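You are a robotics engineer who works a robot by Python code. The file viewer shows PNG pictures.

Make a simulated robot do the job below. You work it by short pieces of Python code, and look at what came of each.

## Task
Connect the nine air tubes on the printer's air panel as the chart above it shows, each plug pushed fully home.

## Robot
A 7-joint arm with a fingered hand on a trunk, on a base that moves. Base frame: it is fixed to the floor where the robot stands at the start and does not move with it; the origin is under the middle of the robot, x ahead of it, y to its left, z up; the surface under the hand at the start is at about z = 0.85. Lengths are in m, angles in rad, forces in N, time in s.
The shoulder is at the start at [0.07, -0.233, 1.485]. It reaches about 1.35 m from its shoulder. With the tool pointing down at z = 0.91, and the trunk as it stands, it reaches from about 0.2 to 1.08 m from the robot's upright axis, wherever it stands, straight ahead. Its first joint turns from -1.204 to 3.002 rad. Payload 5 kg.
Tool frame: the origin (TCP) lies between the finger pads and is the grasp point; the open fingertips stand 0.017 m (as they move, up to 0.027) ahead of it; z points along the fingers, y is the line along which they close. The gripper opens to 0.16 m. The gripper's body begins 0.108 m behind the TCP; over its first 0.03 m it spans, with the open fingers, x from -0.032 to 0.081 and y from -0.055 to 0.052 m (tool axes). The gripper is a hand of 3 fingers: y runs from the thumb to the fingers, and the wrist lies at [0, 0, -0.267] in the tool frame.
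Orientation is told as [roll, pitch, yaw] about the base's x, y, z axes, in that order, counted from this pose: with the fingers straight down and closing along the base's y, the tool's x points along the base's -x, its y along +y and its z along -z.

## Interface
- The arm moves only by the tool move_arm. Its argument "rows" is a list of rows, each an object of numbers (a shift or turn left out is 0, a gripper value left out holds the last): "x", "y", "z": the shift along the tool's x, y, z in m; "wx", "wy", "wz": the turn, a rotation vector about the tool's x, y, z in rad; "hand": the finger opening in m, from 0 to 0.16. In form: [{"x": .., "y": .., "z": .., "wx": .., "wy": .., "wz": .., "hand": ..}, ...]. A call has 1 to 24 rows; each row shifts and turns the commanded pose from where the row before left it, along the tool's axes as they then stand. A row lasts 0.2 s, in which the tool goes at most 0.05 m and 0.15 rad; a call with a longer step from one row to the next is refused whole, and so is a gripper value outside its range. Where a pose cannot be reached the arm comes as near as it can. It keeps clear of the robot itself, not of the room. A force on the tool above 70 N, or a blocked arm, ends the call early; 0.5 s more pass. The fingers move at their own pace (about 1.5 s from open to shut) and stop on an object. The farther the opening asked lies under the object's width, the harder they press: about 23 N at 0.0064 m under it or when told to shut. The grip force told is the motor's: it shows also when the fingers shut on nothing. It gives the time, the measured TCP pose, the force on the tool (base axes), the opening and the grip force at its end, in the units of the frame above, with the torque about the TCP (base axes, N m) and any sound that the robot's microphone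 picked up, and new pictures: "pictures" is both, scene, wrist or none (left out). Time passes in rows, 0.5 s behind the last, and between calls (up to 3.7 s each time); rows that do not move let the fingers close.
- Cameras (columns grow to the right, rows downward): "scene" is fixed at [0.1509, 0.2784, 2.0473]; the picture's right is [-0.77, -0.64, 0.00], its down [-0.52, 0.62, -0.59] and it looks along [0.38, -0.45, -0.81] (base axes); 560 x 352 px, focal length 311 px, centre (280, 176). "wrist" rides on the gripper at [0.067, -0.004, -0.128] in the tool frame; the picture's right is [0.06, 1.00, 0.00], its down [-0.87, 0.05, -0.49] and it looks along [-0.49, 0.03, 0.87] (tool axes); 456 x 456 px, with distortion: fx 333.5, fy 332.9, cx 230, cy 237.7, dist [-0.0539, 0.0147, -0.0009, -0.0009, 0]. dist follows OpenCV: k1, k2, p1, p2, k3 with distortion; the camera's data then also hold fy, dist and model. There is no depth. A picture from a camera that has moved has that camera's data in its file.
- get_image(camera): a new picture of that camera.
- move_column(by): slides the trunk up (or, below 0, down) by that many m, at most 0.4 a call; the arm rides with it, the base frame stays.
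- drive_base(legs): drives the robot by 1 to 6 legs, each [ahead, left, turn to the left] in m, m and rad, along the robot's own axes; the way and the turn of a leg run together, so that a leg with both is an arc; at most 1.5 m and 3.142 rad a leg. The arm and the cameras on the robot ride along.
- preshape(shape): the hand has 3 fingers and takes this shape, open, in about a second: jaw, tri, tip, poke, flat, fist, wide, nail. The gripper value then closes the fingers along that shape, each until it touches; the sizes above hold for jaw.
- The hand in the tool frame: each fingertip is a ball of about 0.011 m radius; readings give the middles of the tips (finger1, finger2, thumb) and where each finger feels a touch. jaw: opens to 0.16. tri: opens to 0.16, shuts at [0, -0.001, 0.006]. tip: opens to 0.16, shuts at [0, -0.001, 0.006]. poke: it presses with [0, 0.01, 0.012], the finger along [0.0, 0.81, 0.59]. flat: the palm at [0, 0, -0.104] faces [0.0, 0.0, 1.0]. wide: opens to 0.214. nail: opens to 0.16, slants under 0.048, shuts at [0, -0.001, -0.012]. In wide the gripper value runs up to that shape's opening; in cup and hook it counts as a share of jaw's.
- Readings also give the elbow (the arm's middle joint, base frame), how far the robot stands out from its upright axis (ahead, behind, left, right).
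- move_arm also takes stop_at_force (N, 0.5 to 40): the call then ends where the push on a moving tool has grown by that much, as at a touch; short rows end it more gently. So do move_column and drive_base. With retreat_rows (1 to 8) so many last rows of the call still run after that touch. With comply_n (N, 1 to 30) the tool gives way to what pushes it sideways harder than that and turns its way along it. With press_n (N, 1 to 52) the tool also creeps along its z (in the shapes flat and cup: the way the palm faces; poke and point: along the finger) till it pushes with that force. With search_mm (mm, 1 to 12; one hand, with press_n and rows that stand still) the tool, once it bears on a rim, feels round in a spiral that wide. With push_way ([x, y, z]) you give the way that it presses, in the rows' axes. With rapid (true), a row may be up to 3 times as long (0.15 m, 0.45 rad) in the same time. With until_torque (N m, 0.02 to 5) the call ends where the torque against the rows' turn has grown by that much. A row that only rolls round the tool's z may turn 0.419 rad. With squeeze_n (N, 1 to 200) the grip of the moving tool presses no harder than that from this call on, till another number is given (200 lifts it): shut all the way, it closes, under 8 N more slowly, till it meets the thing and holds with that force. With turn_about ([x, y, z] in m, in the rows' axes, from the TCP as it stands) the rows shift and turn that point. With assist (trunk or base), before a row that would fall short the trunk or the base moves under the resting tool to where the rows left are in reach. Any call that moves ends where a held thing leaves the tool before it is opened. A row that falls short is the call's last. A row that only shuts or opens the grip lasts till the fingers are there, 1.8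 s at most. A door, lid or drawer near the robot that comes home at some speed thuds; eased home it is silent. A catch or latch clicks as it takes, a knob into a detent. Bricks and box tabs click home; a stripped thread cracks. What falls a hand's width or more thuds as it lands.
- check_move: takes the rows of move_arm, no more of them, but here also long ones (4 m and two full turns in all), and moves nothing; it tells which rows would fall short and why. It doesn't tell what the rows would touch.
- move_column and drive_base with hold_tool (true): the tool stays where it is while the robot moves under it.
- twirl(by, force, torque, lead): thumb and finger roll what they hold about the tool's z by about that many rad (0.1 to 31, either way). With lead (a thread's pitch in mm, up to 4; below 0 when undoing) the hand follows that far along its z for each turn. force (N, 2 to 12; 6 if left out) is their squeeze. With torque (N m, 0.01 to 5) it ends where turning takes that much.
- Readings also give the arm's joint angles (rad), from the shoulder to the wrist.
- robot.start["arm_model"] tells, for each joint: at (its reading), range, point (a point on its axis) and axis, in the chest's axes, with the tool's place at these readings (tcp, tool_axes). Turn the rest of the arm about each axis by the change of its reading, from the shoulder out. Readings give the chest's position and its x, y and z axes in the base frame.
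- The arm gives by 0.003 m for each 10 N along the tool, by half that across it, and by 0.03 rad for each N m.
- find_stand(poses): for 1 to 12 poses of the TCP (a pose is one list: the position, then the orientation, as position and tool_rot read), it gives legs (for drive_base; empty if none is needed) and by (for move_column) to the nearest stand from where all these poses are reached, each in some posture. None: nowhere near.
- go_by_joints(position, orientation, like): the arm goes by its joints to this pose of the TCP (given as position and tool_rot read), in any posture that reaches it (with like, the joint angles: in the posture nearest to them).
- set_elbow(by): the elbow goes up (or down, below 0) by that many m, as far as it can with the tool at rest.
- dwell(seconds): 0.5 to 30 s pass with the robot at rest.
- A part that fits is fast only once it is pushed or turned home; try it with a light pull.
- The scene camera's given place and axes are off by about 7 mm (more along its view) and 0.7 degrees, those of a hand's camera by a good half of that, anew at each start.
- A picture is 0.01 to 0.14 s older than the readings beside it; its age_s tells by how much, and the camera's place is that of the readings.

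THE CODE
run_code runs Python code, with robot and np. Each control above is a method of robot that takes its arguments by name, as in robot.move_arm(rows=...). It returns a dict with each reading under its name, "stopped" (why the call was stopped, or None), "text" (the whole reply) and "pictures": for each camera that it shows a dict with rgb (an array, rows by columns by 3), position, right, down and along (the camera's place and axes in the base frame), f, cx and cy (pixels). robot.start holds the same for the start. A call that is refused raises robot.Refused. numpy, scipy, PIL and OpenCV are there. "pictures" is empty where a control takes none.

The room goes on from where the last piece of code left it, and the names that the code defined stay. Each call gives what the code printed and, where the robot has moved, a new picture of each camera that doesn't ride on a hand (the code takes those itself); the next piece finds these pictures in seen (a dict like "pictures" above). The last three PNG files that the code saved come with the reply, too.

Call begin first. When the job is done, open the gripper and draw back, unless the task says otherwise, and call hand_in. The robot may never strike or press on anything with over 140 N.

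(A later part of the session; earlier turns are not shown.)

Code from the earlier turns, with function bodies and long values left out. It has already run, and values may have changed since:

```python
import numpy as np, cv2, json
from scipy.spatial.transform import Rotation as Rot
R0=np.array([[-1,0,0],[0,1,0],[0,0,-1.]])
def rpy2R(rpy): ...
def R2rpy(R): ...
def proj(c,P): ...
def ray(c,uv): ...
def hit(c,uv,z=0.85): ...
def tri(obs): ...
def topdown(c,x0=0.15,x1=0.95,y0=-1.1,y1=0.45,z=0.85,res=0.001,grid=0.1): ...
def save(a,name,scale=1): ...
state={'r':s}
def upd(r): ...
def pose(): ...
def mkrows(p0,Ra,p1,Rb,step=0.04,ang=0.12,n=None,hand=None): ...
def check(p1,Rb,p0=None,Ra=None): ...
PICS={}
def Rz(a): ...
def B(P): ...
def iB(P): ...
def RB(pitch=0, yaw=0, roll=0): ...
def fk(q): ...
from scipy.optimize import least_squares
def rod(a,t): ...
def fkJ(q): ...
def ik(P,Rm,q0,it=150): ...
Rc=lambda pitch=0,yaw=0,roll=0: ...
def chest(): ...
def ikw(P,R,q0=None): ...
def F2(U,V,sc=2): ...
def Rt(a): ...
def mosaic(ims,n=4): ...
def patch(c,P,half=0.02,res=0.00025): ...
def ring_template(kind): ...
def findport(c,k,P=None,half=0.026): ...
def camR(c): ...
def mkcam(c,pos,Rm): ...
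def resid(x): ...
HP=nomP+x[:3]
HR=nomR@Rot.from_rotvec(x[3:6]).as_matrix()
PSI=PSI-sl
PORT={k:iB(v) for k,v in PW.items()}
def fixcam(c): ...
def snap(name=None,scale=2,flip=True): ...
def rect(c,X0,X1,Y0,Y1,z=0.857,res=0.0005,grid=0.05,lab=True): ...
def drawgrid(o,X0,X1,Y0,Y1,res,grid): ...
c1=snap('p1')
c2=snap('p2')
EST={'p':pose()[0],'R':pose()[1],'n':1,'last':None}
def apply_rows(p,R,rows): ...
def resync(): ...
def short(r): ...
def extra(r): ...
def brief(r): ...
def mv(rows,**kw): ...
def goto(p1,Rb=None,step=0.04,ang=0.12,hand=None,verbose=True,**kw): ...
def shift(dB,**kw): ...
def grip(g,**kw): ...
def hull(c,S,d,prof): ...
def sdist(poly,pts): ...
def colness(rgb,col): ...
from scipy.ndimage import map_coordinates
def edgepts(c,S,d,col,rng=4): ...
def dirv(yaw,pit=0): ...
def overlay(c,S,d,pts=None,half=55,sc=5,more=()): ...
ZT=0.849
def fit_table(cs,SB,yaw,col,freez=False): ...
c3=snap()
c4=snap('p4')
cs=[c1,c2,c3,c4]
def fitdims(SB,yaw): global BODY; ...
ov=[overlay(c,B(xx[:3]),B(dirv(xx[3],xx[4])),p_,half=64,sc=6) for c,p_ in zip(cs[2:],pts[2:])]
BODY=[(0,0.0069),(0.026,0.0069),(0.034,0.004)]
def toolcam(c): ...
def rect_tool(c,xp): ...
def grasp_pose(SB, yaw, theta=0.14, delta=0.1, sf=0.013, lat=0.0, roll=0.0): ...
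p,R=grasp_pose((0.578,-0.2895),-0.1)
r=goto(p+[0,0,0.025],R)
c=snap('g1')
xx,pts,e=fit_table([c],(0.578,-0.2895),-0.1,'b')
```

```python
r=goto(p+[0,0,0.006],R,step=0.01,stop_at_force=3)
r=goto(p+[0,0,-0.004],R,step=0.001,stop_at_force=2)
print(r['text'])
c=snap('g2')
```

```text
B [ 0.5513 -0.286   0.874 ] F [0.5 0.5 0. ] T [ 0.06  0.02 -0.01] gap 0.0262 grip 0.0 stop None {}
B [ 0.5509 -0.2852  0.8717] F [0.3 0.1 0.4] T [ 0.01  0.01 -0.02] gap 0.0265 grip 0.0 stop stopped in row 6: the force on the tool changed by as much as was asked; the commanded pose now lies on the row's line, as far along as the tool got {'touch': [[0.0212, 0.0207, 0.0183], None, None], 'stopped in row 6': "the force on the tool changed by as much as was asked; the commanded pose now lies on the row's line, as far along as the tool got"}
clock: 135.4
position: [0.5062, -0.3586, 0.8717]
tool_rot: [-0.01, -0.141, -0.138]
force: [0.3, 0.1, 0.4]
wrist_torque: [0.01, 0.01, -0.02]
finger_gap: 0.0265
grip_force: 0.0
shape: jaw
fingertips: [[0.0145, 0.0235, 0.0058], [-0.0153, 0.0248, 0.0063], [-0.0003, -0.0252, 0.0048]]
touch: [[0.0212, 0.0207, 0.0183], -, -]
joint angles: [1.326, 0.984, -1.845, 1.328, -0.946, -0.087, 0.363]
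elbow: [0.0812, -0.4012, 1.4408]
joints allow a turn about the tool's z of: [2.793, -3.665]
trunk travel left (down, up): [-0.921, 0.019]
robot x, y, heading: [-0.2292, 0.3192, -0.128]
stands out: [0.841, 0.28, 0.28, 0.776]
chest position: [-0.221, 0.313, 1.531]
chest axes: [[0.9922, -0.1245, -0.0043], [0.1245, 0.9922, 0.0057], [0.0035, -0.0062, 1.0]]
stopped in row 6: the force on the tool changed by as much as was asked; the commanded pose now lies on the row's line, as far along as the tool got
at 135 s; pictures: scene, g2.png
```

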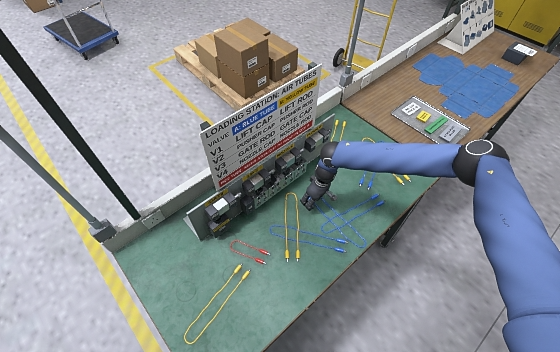

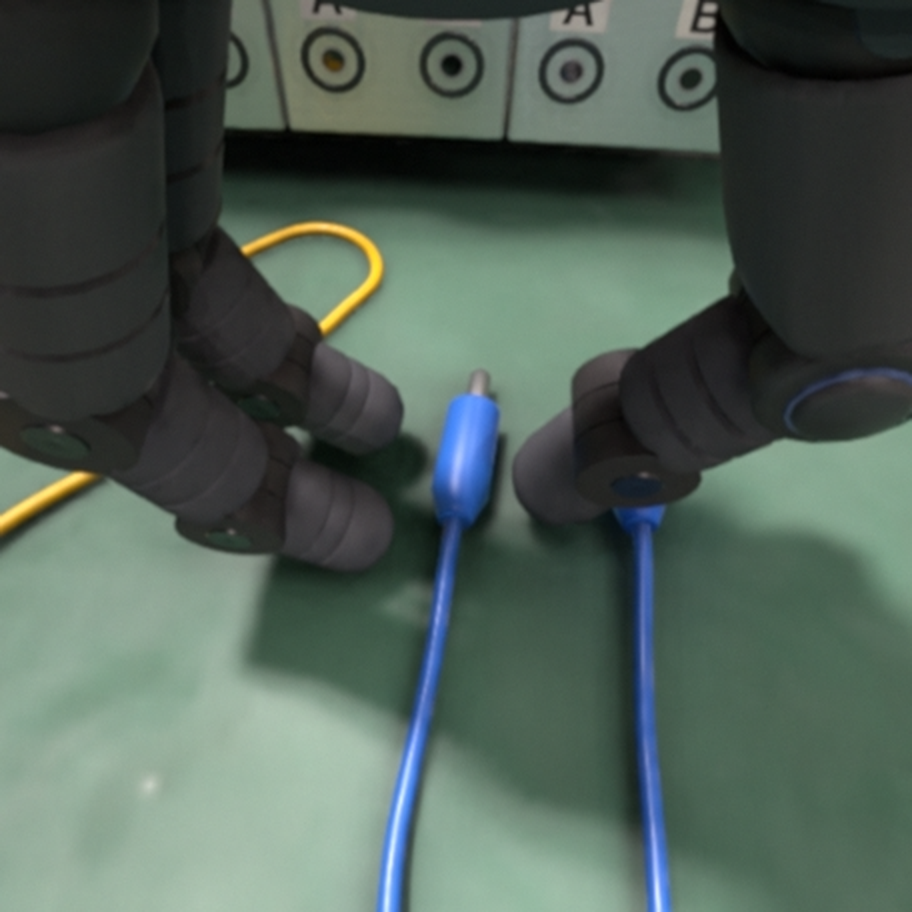

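```python
r=grip(0.0,squeeze_n=8); print(r['text'])
r=mv([{}]*3); print(brief(r),r['fingertips'])
c=snap('g3')
```

```text
clock: 136.9
position: [0.5064, -0.3584, 0.8718]
tool_rot: [-0.01, -0.141, -0.138]
force: [-0.6, 0.6, 2.8]
mean force: [-0.37, 0.58, 2.33]
wrist_torque: [0.02, 0.04, 0.01]
finger_gap: 0.0
grip_force: 5.3
shape: jaw
fingertips: [[0.0151, 0.0089, 0.0071], [-0.0152, 0.0123, 0.0065], [0.0001, -0.0154, 0.0042]]
touch: [[0.0175, 0.0055, 0.0179], [-0.0137, 0.0046, 0.013], [0.001, -0.0054, 0.0109]]
joint angles: [1.326, 0.983, -1.845, 1.326, -0.948, -0.086, 0.363]
elbow: [0.0812, -0.4012, 1.4408]
joints allow a turn about the tool's z of: [2.793, -3.665]
trunk travel left (down, up): [-0.921, 0.019]
robot x, y, heading: [-0.2292, 0.3192, -0.128]
stands out: [0.841, 0.28, 0.28, 0.775]
chest position: [-0.2213, 0.3134, 1.531]
chest axes: [[0.9922, -0.1245, -0.0041], [0.1245, 0.9922, 0.0054], [0.0034, -0.0059, 1.0]]
B [ 0.551  -0.2853  0.8717] F [0.  1.2 2.7] T [0.01 0.   0.01] gap 0.0 grip 5.3 stop None {'mean force': [-0.15, 0.55, 2.78], 'touch': [[0.0114, 0.0034, 0.0127], [-0.0133, 0.0051, 0.0132], [0.001, -0.0051, 0.0112]]} [[0.0151, 0.0089, 0.0071], [-0.0154, 0.011, 0.0062], [-0.0007, -0.0134, 0.0055]]
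at 138 s; pictures: scene, g3.png
```

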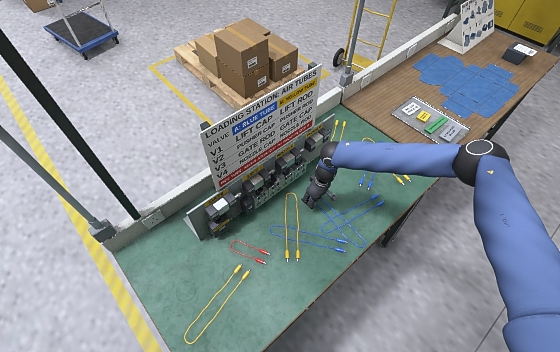

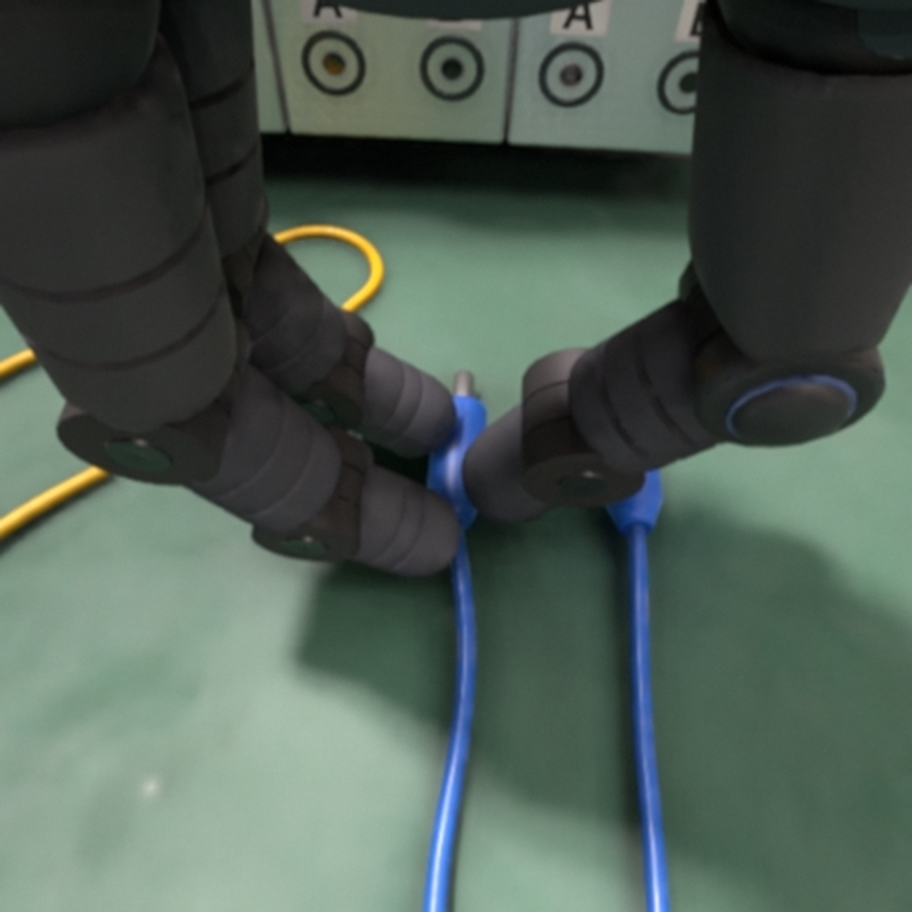

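```python
r=shift([0,0,0.006],step=0.002); print(r['fingertips'])
c=snap('g4')
```

```text
B [ 0.5524 -0.2854  0.8766] F [0.3 0.1 0.4] T [-0.02  0.04 -0.01] gap 0.0 grip 5.0 stop None {}
[[0.0141, 0.0051, 0.0055], [-0.0149, 0.0072, 0.0049], [0.0001, -0.0081, 0.004]]
at 140 s; pictures: scene, g4.png
```

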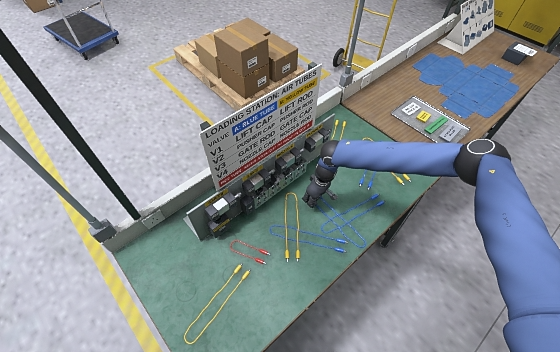

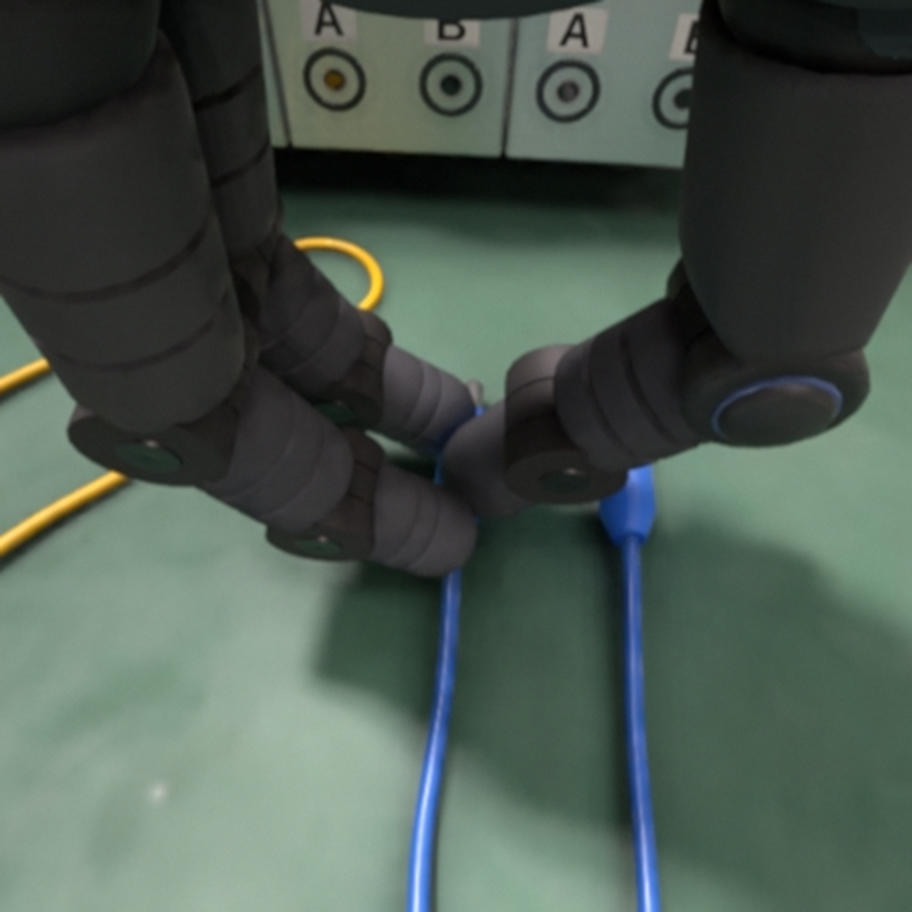

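```python
r=grip(0.026); r=shift([0,0,0.018])
c=snap(); xx,pts,e=fit_table([c],(0.578,-0.2895),-0.05,'b'); print(np.round(xx,4),e)
ZT=0.8495
p,R=grasp_pose(xx[:2],xx[3],theta=0,delta=0.05,sf=0.009)
r=goto(p+[0,0,0.006],R,step=0.01,stop_at_force=3)
r=goto(p+[0,0,-0.006],R,step=0.001,stop_at_force=2); print(r['fingertips'])
r=mv([{}]*5,press_n=6); print(brief(r),r['fingertips'])
r=grip(0.0,squeeze_n=8,press_n=6); print(brief(r),r['fingertips'])
r=mv([{}]*3); print(brief(r),r['fingertips'])
c=snap('g3')
```

```text
B [ 0.552  -0.2866  0.8956] F [ 0.6 -0.  -0.5] T [-0.01 -0.02  0.01] gap 0.0254 grip 0.1 stop None {}
[ 5.794e-01 -2.906e-01  8.560e-01 -5.540e-02 -1.000e-04 -1.060e-01] 0.2873545058815263
B [ 0.5558 -0.29    0.8721] F [-0.8  0.3  0.1] T [-0.01 -0.04 -0.01] gap 0.0254 grip 0.0 stop None {}
B [ 0.5557 -0.2884  0.8682] F [-0.7 -0.4  0.3] T [-0.02 -0.01  0.01] gap 0.0255 grip 0.0 stop stopped in row 5: the force on the tool changed by as much as was asked; the commanded pose now lies on the row's line, as far along as the tool got {'stopped in row 5': "the force on the tool changed by as much as was asked; the commanded pose now lies on the row's line, as far along as the tool got"}
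[[0.0149, 0.0241, 0.0058], [-0.0151, 0.023, 0.0063], [-0.0004, -0.0254, 0.0049]]
B [ 0.556  -0.2885  0.8678] F [-0.5 -0.3  6.5] T [-0.1   0.01 -0.01] gap 0.0264 grip 0.0 stop None {'mean force': [-0.33, -0.35, 5.26], 'touch': [[0.0157, 0.0216, 0.0186], [-0.0135, 0.0217, 0.0176], [0.0017, -0.0278, 0.0191]]} [[0.0149, 0.0241, 0.0058], [-0.0151, 0.023, 0.0063], [-0.0004, -0.0254, 0.0049]]
B [ 0.5565 -0.2896  0.8681] F [-0.  -2.1  5.7] T [-0.16  0.01  0.  ] gap 0.0127 grip 0.1 stop None {'touch': [None, None, [0.0003, -0.0207, 0.0187]]} [[0.0152, 0.0169, 0.0061], [-0.015, 0.0172, 0.007], [-0.0001, -0.0193, 0.0043]]
B [ 0.5566 -0.289   0.8681] F [-0.   0.1  5.1] T [-0.06 -0.03 -0.02] gap 0.0048 grip 4.8 stop None {'mean force': [-0.2, -0.94, 5.95], 'touch': [[0.011, 0.0066, 0.0101], [-0.014, 0.0079, 0.0128], [-0.0013, -0.0081, 0.011]]} [[0.0148, 0.0125, 0.0061], [-0.0146, 0.0126, 0.0074], [0.0004, -0.0141, 0.0053]]
at 147 s; pictures: scene, g3.png
```

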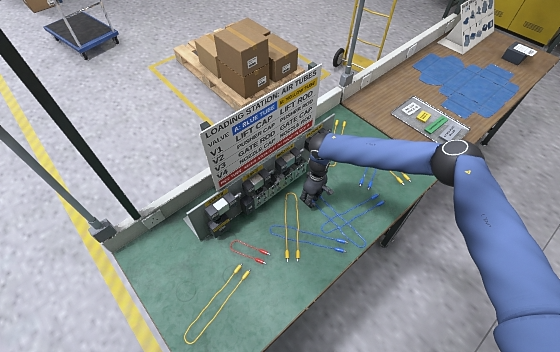

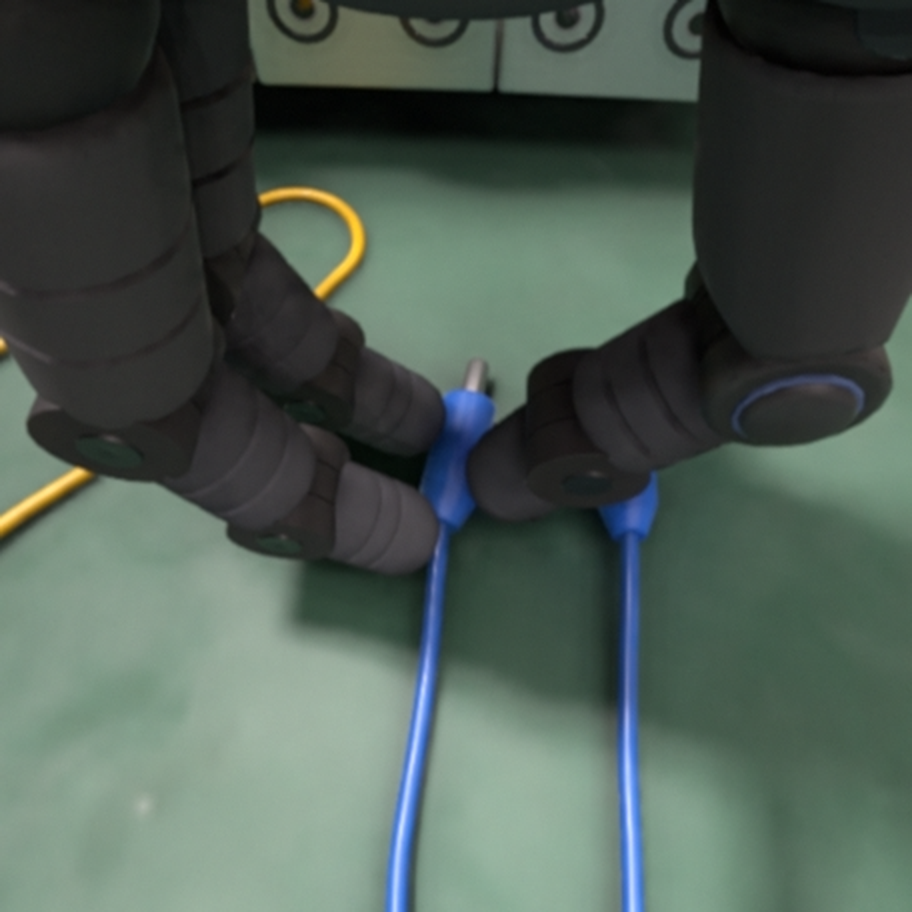

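```python
r=shift([0,0,0.008],step=0.002); print(r['fingertips'])
r=mv([{}]*5); print(brief(r),r['fingertips'])
c=snap('g4')
```

```text
B [ 0.5563 -0.2902  0.8753] F [0.2 0.6 0. ] T [0.05 0.02 0.  ] gap 0.0033 grip 4.9 stop None {'touch': [[0.011, 0.0062, 0.0103], [-0.0138, 0.0053, 0.0104], [-0.0008, -0.0056, 0.0085]]}
[[0.0155, 0.0127, 0.0066], [-0.0154, 0.0137, 0.0067], [0.0004, -0.0141, 0.0053]]
B [ 0.556  -0.2898  0.875 ] F [0.2 0.3 0.4] T [-0.02 -0.   -0.01] gap 0.0033 grip 4.8 stop None {'mean force': [0.16, 0.03, 0.0], 'touch': [[0.0113, 0.0055, 0.0116], [-0.0143, 0.0044, 0.0103], [-0.0001, -0.0054, 0.0089]]} [[0.0155, 0.0127, 0.0066], [-0.0154, 0.0137, 0.0067], [0.0004, -0.0141, 0.0053]]
at 150 s; pictures: scene, g4.png
```

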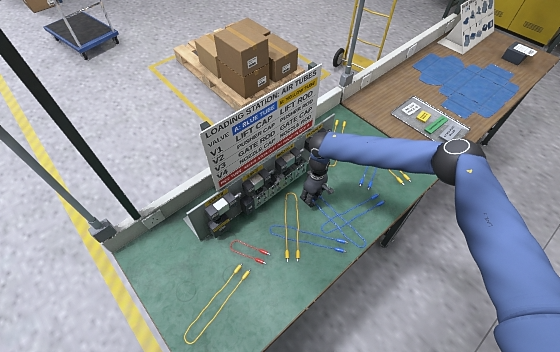

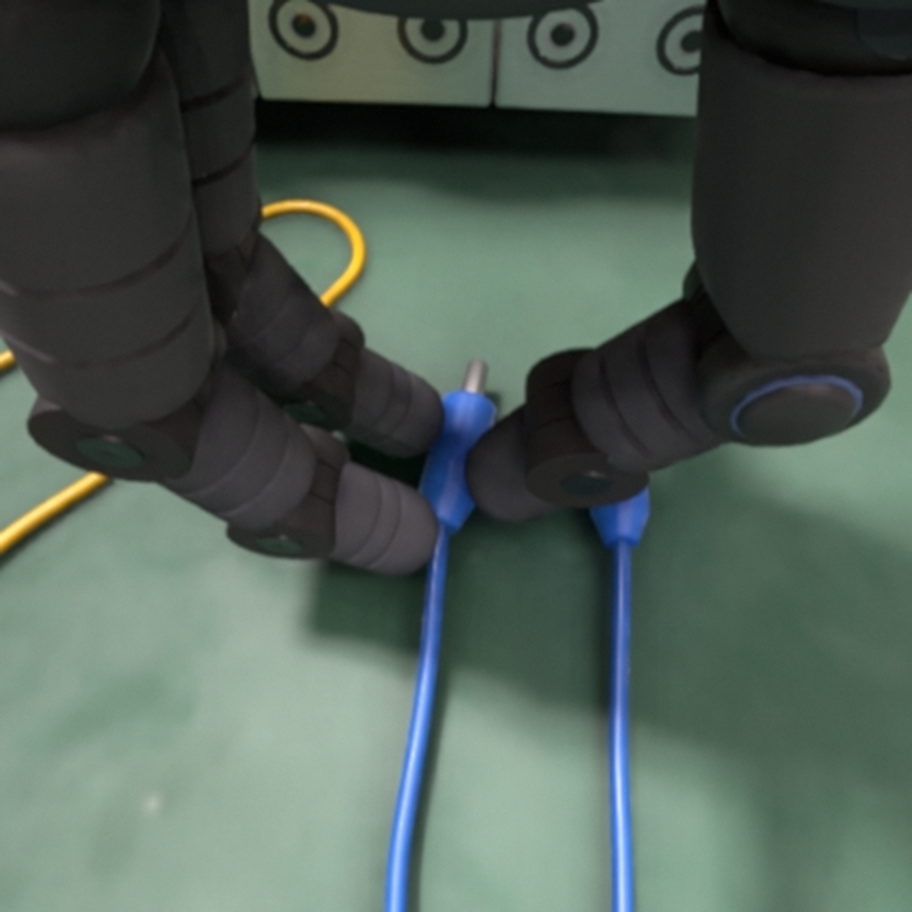

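```python
def tdir(a,b): return np.array([-np.cos(a)*np.cos(b),np.sin(a)*np.cos(b),np.sin(b)])  # a: toward +y, b: toward +z (tip down)
def fingermask(c):
    f=c['rgb'].astype(np.float32); mx=f.max(2); 
    gr=f[...,1]-0.5*(f[...,0]+f[...,2])
    return (mx<110)&(gr<1)&(np.abs(f[...,0]-f[...,2])<25)
def fit_hand(c,col,x0=None,zsd=0.001,bsd=0.05,z0=0.012,b0=0.0):
    tc=toolcam(c)
    x=np.array([-0.023,-0.003,z0,-0.1,b0] if x0 is None else x0,float)
    fm=cv2.GaussianBlur(fingermask(c).astype(np.float32),(0,0),1.0)
    for rng in (7,4,3,2):
        pts=edgepts(tc,x[:3],tdir(x[3],x[4]),col,rng)
        poly=hull(tc,x[:3],tdir(x[3],x[4]),BODY); ce=poly.mean(0); ax=np.diff(proj(tc,[x[:3],x[:3]-0.03*tdir(x[3],x[4])]),axis=0)[0]; ax/=np.linalg.norm(ax)
        # outward normal by numeric gradient of the distance
        n=np.stack([sdist(poly,pts+[.5,0])-sdist(poly,pts-[.5,0]),sdist(poly,pts+[0,.5])-sdist(poly,pts-[0,.5])],1)
        q=pts+3.5*n; pts=pts[map_coordinates(fm,[q[:,1],q[:,0]],order=1)<0.4]
        def f(x): return np.r_[sdist(hull(tc,x[:3],tdir(x[3],x[4]),BODY),pts)/0.6,(x[2]-z0)/zsd,(x[4]-b0)/bsd]
        so=least_squares(f,x,loss='cauchy',f_scale=1.0,x_scale=[.001,.001,.001,.03,.03]); x=so.x
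    return x,pts
def showhand(c,x,pts,**k): return overlay(toolcam(c),x[:3],tdir(x[3],x[4]),pts,**k)
ov=[]
for sq in [8,14,25]:
    r=mv([{'hand':0.0}]*6,squeeze_n=sq); print(sq,brief(r),r['fingertips'])
    c=snap(); xh,pts=fit_hand(c,'b',zsd=0.003,bsd=0.1); print(np.round(xh,4),len(pts)); ov.append(showhand(c,xh,pts,half=50))
save(np.hstack(ov),'ov.png')
```

```text
8 B [ 0.556  -0.2898  0.875 ] F [0.2 0.3 0.8] T [0.03 0.   0.01] gap 0.0033 grip 5.0 stop None {'mean force': [0.13, 0.23, -0.26], 'touch': [[0.0103, 0.0059, 0.0101], [-0.0134, 0.0044, 0.0094], [-0.0012, -0.0048, 0.0091]]} [[0.0155, 0.0127, 0.0066], [-0.0154, 0.0137, 0.0067], [0.0004, -0.0141, 0.0053]]
[-0.022  -0.0017  0.0131 -0.1376  0.0543] 50
14 B [ 0.556  -0.2898  0.875 ] F [-0.1 -0.4  0.2] T [-0.01 -0.01  0.01] gap 0.0033 grip 4.8 stop None {'mean force': [-0.11, 0.12, 0.15], 'touch': [[0.0113, 0.0062, 0.011], [-0.0139, 0.0048, 0.0098], [-0.0007, -0.0051, 0.0093]]} [[0.0155, 0.0127, 0.0066], [-0.0154, 0.0137, 0.0067], [0.0004, -0.0141, 0.0053]]
[-0.022  -0.0017  0.0131 -0.1396  0.0462] 50
25 B [ 0.556  -0.2899  0.875 ] F [ 0.2  0.6 -0.5] T [-0.    0.02 -0.01] gap 0.0033 grip 5.3 stop None {'mean force': [0.13, 0.21, 0.24], 'touch': [[0.0115, 0.0054, 0.0103], [-0.0141, 0.0043, 0.0101], [-0.0004, -0.0042, 0.0087]]} [[0.0155, 0.0127, 0.0066], [-0.0154, 0.0137, 0.0067], [0.0004, -0.0141, 0.0053]]
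[-0.0219 -0.0017  0.013  -0.1376  0.0622] 49
at 154 s; pictures: scene, ov.png
```

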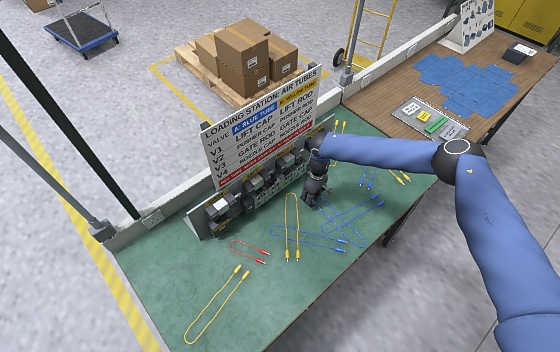

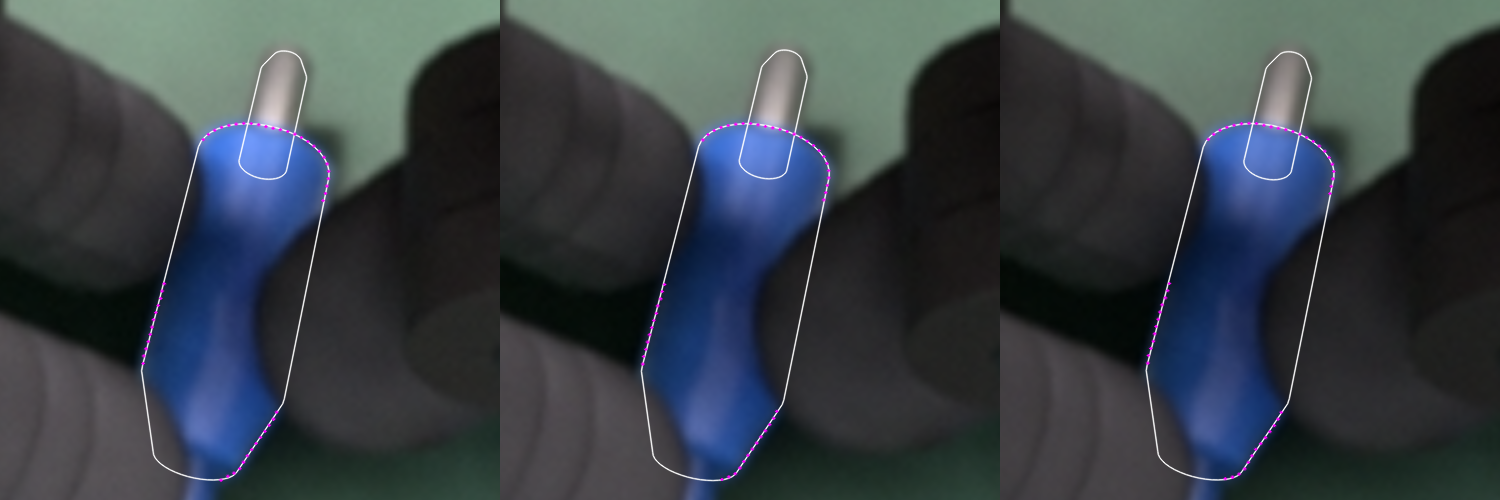

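```python
def localize(c,names=None,verbose=True):
    ob=[]
    for k in (names or PORT):
        P=B(PORT[k]); uv=proj(c,P)[0]
        if 20<uv[0]<436 and 15<uv[1]<430 and 0.05<(P-c['position'])@c['along']<0.4:
            uv2,sc,Q=findport(c,k,half=0.0175)
            if uv2 is not None and sc>(0.88 if k[0]=='V' else 0.68): ob.append((k,uv2,sc))
    p0,Ra=c['tool']
    def mk(x):
        R=Rot.from_rotvec(x[3:]).as_matrix()@Ra; p=p0+x[:3]; d=mkcam(c,p+R@HP,R@HR); d['tool']=(p,R); return d
    def f(x):
        d=mk(x); return np.r_[x[:3]/0.0007,x[3:]/0.002,np.ravel([(proj(d,B(PORT[k]))[0]-uv)/(0.25 if k[0]=='V' else 0.4) for k,uv,sc in ob])]
    so=least_squares(f,np.zeros(6),x_scale=0.001,loss='soft_l1')
    if verbose: print('loc',[(k,round(float(sc),2)) for k,uv,sc in ob],'corr mm',np.round(iB(so.x[:3])*1000,1),'res',np.round(np.abs(so.fun[6:]).max(),1) if ob else None)
    d=mk(so.x); d['nloc']=len(ob); return d
def ins_pose(xh,port,gap,roll=0.0,up=0.0,yaw=0.0,off=(0,0)):
    # tool pose with the stem's tip 'gap' in front of the port's face
    d=tdir(xh[3],xh[4]); yv=np.array([0,1.,0]); yv=yv-d*(yv@d); yv/=np.linalg.norm(yv); T=np.stack([d,yv,np.cross(d,yv)],1)
    W=Rz(PSI+yaw)@Rot.from_euler('y',-up).as_matrix()@Rot.from_euler('x',roll).as_matrix()
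    R=W@T.T; tip=xh[:3]+0.014*d
    return B(PORT[port]+[-gap,off[0],off[1]])-R@tip,R
def tipB(c,xh):
    p,R=c['tool']; d=tdir(xh[3],xh[4]); return iB(p+R@(xh[:3]+0.014*d)),iB(R@d)
xh,pts=fit_hand(c,'b',xh,z0=0.012); print(np.round(xh,4))
r=shift([0,0,0.03],step=0.008)
p,R=ins_pose(xh,'V4A',0.025,up=0.05)
r=goto(p,R,step=0.015)
c=localize(snap('i1')); xh,pts=fit_hand(c,'b',xh); print(np.round(xh,4)); t,d=tipB(c,xh); print(np.round((t-PORT['V4A'])*1000,1),np.round(d,3))
```

```text
[-0.0219 -0.0017  0.0128 -0.1396  0.0504]
B [ 0.5585 -0.2895  0.9044] F [-0.3 -0.3  0. ] T [0.05 0.03 0.03] gap 0.0033 grip 5.0 stop None {'touch': [[0.0112, 0.0057, 0.0113], [-0.0138, 0.0049, 0.01], [-0.0009, -0.0051, 0.0088]]}
B [ 0.6213 -0.3149  0.9075] F [-1.2 -0.9 -0.2] T [-0.03  0.02  0.02] gap 0.0033 grip 4.9 stop None {'touch': [[0.0109, 0.0065, 0.011], [-0.0143, 0.0049, 0.0104], [-0.0012, -0.0051, 0.0092]]}
loc [('V3B', 0.97), ('V4A', 0.98)] corr mm [ 0.2 -0.3  0.2] res 0.1
[-0.0242 -0.0014  0.0154 -0.1324 -0.033 ]
[-23.6   1.7  -2.7] [0.991 0.007 0.136]
at 157 s; pictures: scene, i1.png
```

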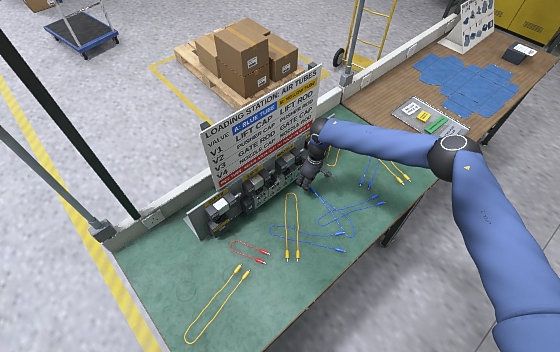

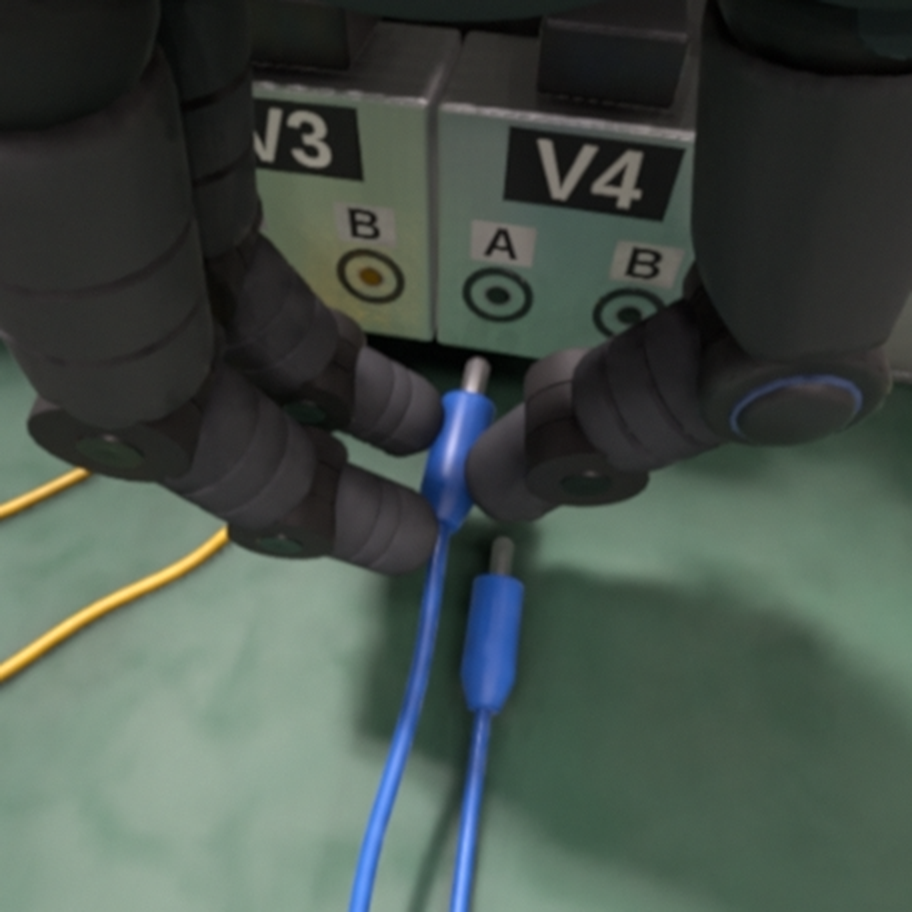

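```python
def fit_hand(c,col,x0=None,z0=0.0118,zsd=0.0003,b0=0.0,bsd=0.05,s0=None,ssd=0.0003):
    tc=toolcam(c)
    x=np.array([-0.023,-0.002,z0,-0.13,b0] if x0 is None else x0,float)
    fm=cv2.GaussianBlur(fingermask(c).astype(np.float32),(0,0),1.0)
    for rng in (7,4,3,2):
        pts=edgepts(tc,x[:3],tdir(x[3],x[4]),col,rng)
        poly=hull(tc,x[:3],tdir(x[3],x[4]),BODY)
        n=np.stack([sdist(poly,pts+[.5,0])-sdist(poly,pts-[.5,0]),sdist(poly,pts+[0,.5])-sdist(poly,pts-[0,.5])],1)
        q=pts+3.5*n; pts=pts[map_coordinates(fm,[q[:,1],q[:,0]],order=1)<0.4]
        def f(x):
            e=sdist(hull(tc,x[:3],tdir(x[3],x[4]),BODY),pts)/0.6; e=np.sign(e)*np.sqrt(np.log1p(e*e))*0.7
            return np.r_[e,(x[2]+x[0]*np.tan(x[4])-z0)/zsd,(x[4]-b0)/bsd,0 if s0 is None else (x[0]-s0)/ssd]
        so=least_squares(f,x,x_scale=[.001,.001,.001,.03,.03]); x=so.x
    return x,pts
for nm in ['g3','g4','i1']:
    xa,pts=fit_hand(PICS[nm],'b',bsd=0.01 if nm=='g3' else 0.1,s0=None if nm=='g3' else s0); print(nm,np.round(xa,4))
    if nm=='g3': s0=xa[0]
xh=xa
def servo(port,gap,col,name=None,move=True,**k):
    global xh
    c=localize(snap(name),verbose=False); xh,pts=fit_hand(c,col,xh,bsd=0.1,s0=s0,z0=z0h)
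    t,d=tipB(c,xh); print('n',c['nloc'],'xh',np.round(xh,4),'tip-port mm',np.round((t-PORT[port])*1000,1),'dir',np.round(d,3))
    if c['nloc']: EST['p'],EST['R']=c['tool']; EST['n']=5
    if move:
        p,R=ins_pose(xh,port,gap,**k); goto(p,R,step=0.006,ang=0.04,stop_at_force=3)
    return c,pts
z0h=0.0118
c,pts=servo('V4A',0.008,'b',up=0.05)
c,pts=servo('V4A',0.005,'b',up=0.05)
r=shift([0.008,0,0],step=0.0005,stop_at_force=2)
c,pts=servo('V4A',0.005,'b',move=False)
save(overlay(c,*[B(v) for v in (lambda t,d:(t-0.014*d,d))(*tipB(c,xh))],pts,more=[B(PORT['V4A'])],half=64,sc=6),'ov.png')
```

```text
g3 [-0.0219 -0.0017  0.0119 -0.1408  0.0026]
g4 [-0.0219 -0.0017  0.013  -0.1379  0.0538]
i1 [-0.0221 -0.0014  0.0132 -0.1235  0.0626]
n 2 xh [-0.0222 -0.0014  0.0133 -0.1237  0.0684] tip-port mm [-25.7   1.5  -1.8] dir [0.999 0.017 0.037]
B [ 0.6371 -0.3167  0.909 ] F [0.5 0.2 0.4] T [-0.01  0.01  0.01] gap 0.0033 grip 4.5 stop None {'touch': [[0.011, 0.0054, 0.0111], [-0.0143, 0.0046, 0.0103], [-0.0006, -0.0054, 0.0083]]}
n 0 xh [-0.022  -0.0014  0.013  -0.1314  0.0536] tip-port mm [-9.2 -0.8  0.4] dir [ 0.998 -0.007  0.055]
B [ 0.6423 -0.3156  0.9089] F [-0.   0.9 -1.1] T [-0.    0.01 -0.01] gap 0.0033 grip 4.9 stop None {'touch': [[0.011, 0.0057, 0.0111], [-0.0135, 0.0048, 0.0104], [-0.0015, -0.0051, 0.0085]]}
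B [ 0.6494 -0.3163  0.9108] F [-1.1  1.2 -0.4] T [ 0.05 -0.01  0.01] gap 0.0027 grip 4.8 stop stopped in row 17: the force on the tool changed by as much as was asked; the commanded pose now lies on the row's line, as far along as the tool got {'touch': [[0.0111, 0.0044, 0.0107], [-0.0139, 0.0052, 0.0111], [-0.0015, -0.0051, 0.01]], 'stopped in row 17': "the force on the tool changed by as much as was asked; the commanded pose now lies on the row's line, as far along as the tool got"}
n 0 xh [-0.0218 -0.0005  0.0138 -0.0908  0.0876] tip-port mm [ 2.6  0.1 -0.3] dir [0.999 0.043 0.015]
at 164 s; pictures: scene, ov.png
```

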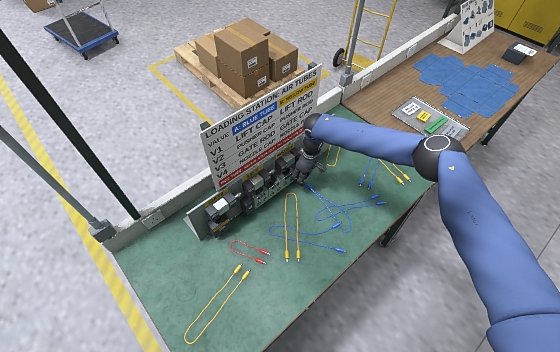

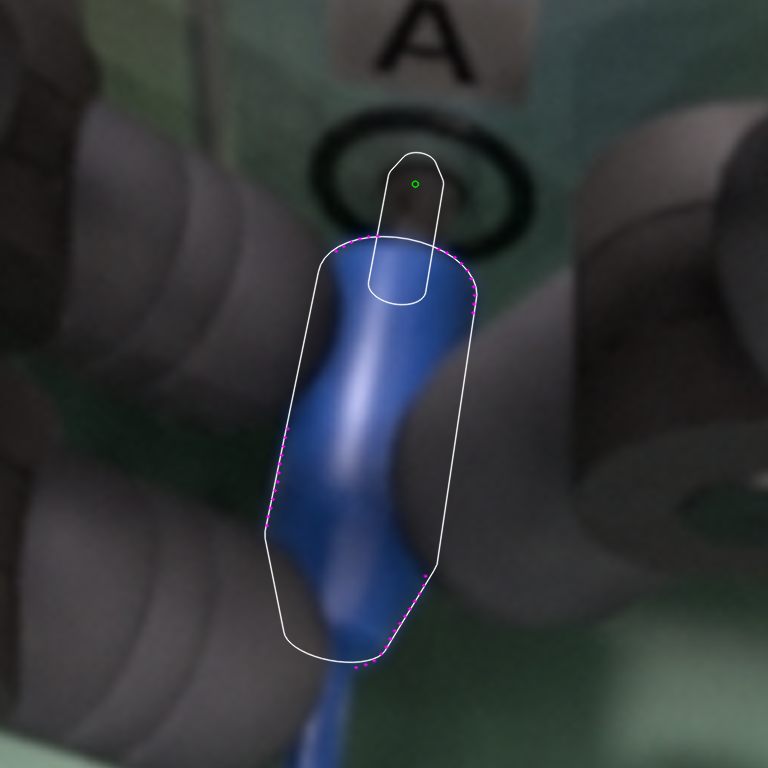

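```python
def pushlog(n,st=0.001,fmax=8,dvec=(1,0,0)):
    for i in range(n):
        d=EST['R'].T@B(np.array(dvec)*st)
        r=mv([dict(x=float(d[0]),y=float(d[1]),z=float(d[2])),{},{},{}])
        F=iB(r['mean force']); print(i,np.round(iB(r['position']),4),np.round(F,1),np.round(iB(r['wrist_torque']),2),r['finger_gap'],r['grip_force'],{k:v for k,v in extra(r).items() if k!='mean force'})
        if np.linalg.norm(F)>fmax or r['stopped']: break
    return r
def look(port,col,name='ov'):
    c,pts=servo(port,0.005,col,move=False)
    t,d=tipB(c,xh); save(overlay(c,B(t-0.014*d),B(d),pts,more=[B(PORT[port])],half=64,sc=6),name+'.png'); return c
r=pushlog(6,fmax=5)
c=look('V4A','b')
```

```text
0 [ 0.6498 -0.3162  0.9105] [-2.6  0.6  0. ] [ 0.   -0.01 -0.03] 0.0027 4.8 {'touch': [[0.011, 0.0057, 0.0112], [-0.0143, 0.0058, 0.0116], [-0.0011, -0.0055, 0.0094]]}
1 [ 0.6519 -0.316   0.9102] [-3.2  0.5 -0.3] [0.   0.04 0.04] 0.0029 4.9 {'touch': [[0.0123, 0.0059, 0.0114], [-0.014, 0.0058, 0.0109], [-0.0016, -0.0037, 0.0096]]}
2 [ 0.6521 -0.3156  0.9099] [-3.7  0.5  1.1] [0.01 0.06 0.02] 0.0027 4.7 {'touch': [[0.0112, 0.0053, 0.0127], [-0.0135, 0.0042, 0.0104], [-0.0004, -0.0047, 0.01]]}
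3 [ 0.6557 -0.3166  0.9094] [-3.2  0.3  1.3] [-0.04  0.04  0.04] 0.0024 4.9 {'touch': [[0.0113, 0.006, 0.0134], [-0.0146, 0.0051, 0.0109], [-0.0009, -0.0035, 0.0104]]}
4 [ 0.656  -0.3163  0.9095] [-3.7  0.6  1.2] [0.02 0.07 0.04] 0.0024 5.5 {'touch': [[0.0106, 0.0057, 0.015], [-0.0153, 0.0053, 0.011], [-0.0013, -0.0035, 0.0106]]}
5 [ 0.6557 -0.316   0.9104] [-4.2  1.1  0.9] [0.01 0.04 0.03] 0.0024 4.8 {'touch': [[0.0099, 0.0064, 0.016], [-0.0151, 0.0046, 0.011], [-0.0018, -0.0037, 0.0114]]}
n 0 xh [-0.0218  0.0014  0.0114  0.0323 -0.0186] tip-port mm [7.6 5.2 3.7] dir [0.979 0.165 0.119]
at 174 s; pictures: scene, ov.png
```

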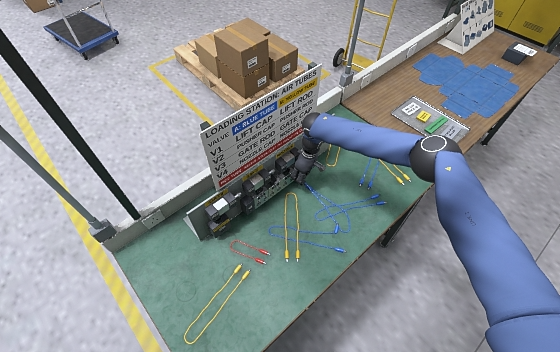

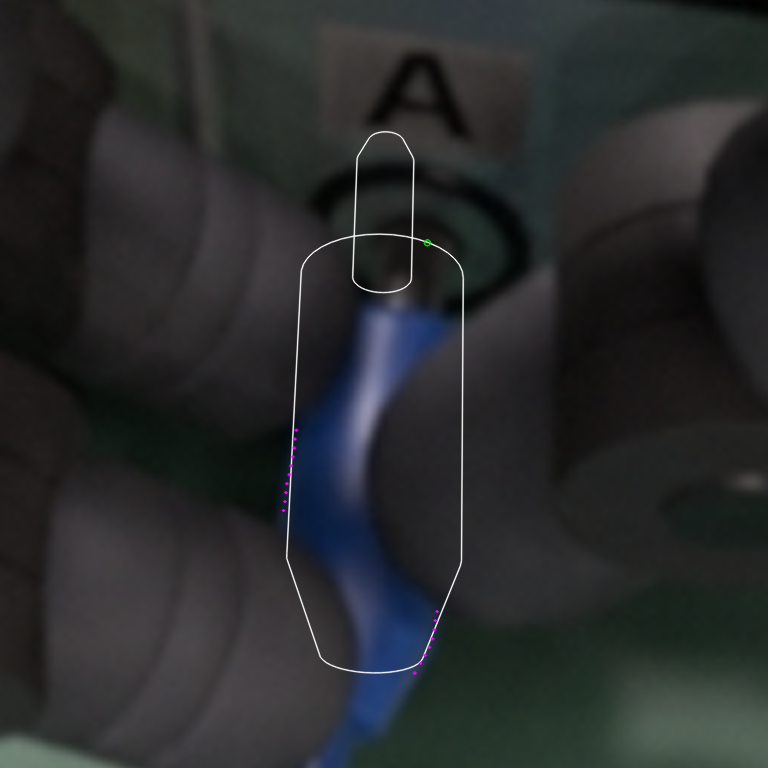

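```python
r=shift([-0.012,0,0],step=0.002)
c=snap('k1')
r=goto(B([0.60,-0.28,0.876]),step=0.01,stop_at_force=3)
c=snap('k2')
```

```text
B [ 0.6465 -0.3164  0.9101] F [-0.6  1.1  1.6] T [ 0.02 -0.01  0.03] gap 0.0 grip 4.7 stop stopped in row 7: the held thing left the tool; the commanded pose is now the measured one {'touch': [None, [-0.0141, 0.0027, 0.0135], None], 'stopped in row 7': 'the held thing left the tool; the commanded pose is now the measured one'}
B [ 0.6    -0.2802  0.8791] F [0.8 0.4 0.3] T [ 0.01 -0.03  0.03] gap 0.0 grip 23.0 stop None {}
at 179 s; pictures: scene, k1.png, k2.png
```

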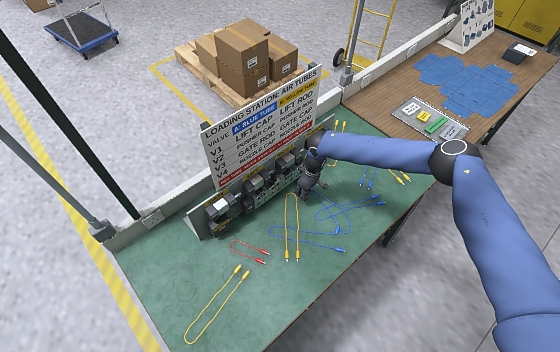

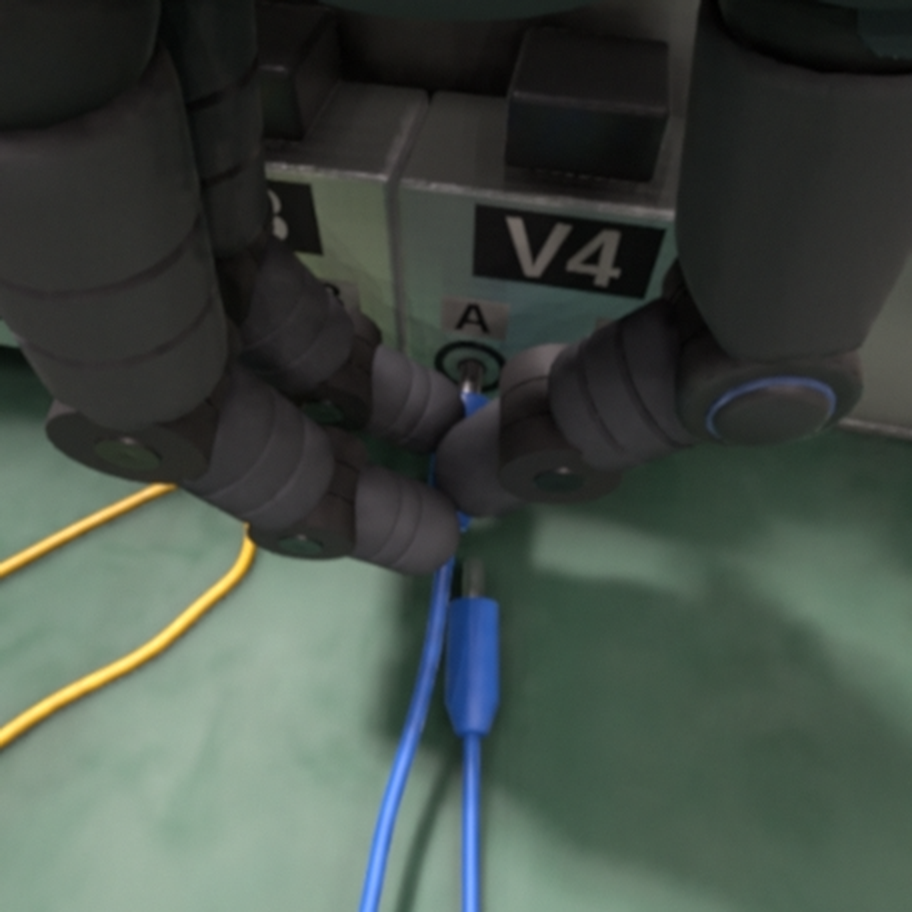

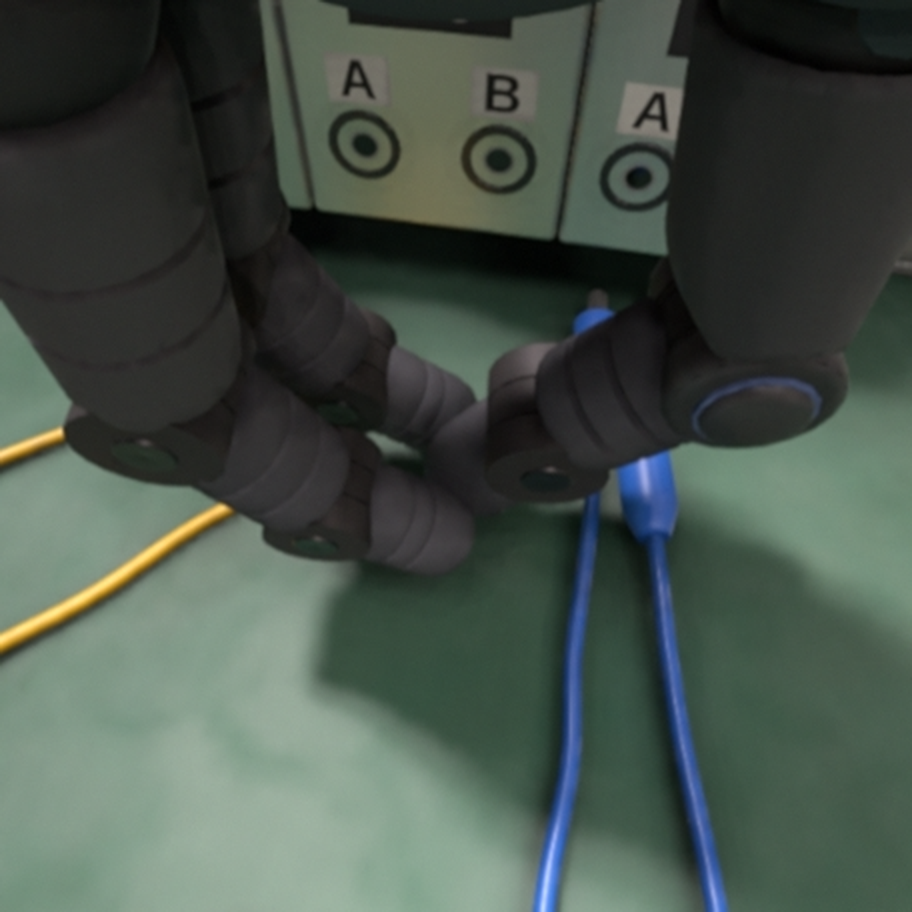

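```python
r=shift([-0.03,0,0.07])
r=goto(B([0.57,-0.30,0.95]),RB(0))
r=upd(robot.preshape(shape='nail'))
c=snap('k1')
r=grip(0.024); print(r['fingertips'])
c2=snap('k2')
save(np.hstack([rect_tool(c2,0.025),rect_tool(c2,0.012)]),'ft.png')
```

```text
B [ 0.5689 -0.2803  0.9475] F [0.3 1.2 0.6] T [ 0.03 -0.04 -0.02] gap 0.0 grip 22.8 stop None {}
B [ 0.5711 -0.2998  0.9505] F [-0.2  0.4  0.4] T [-0.03  0.01  0.  ] gap 0.0 grip 23.3 stop None {}
[[0.0149, 0.0212, -0.0122], [-0.0146, 0.0209, -0.0122], [0.0004, -0.0254, -0.0137]]
at 187 s; pictures: scene, k1.png, k2.png, ft.png
```

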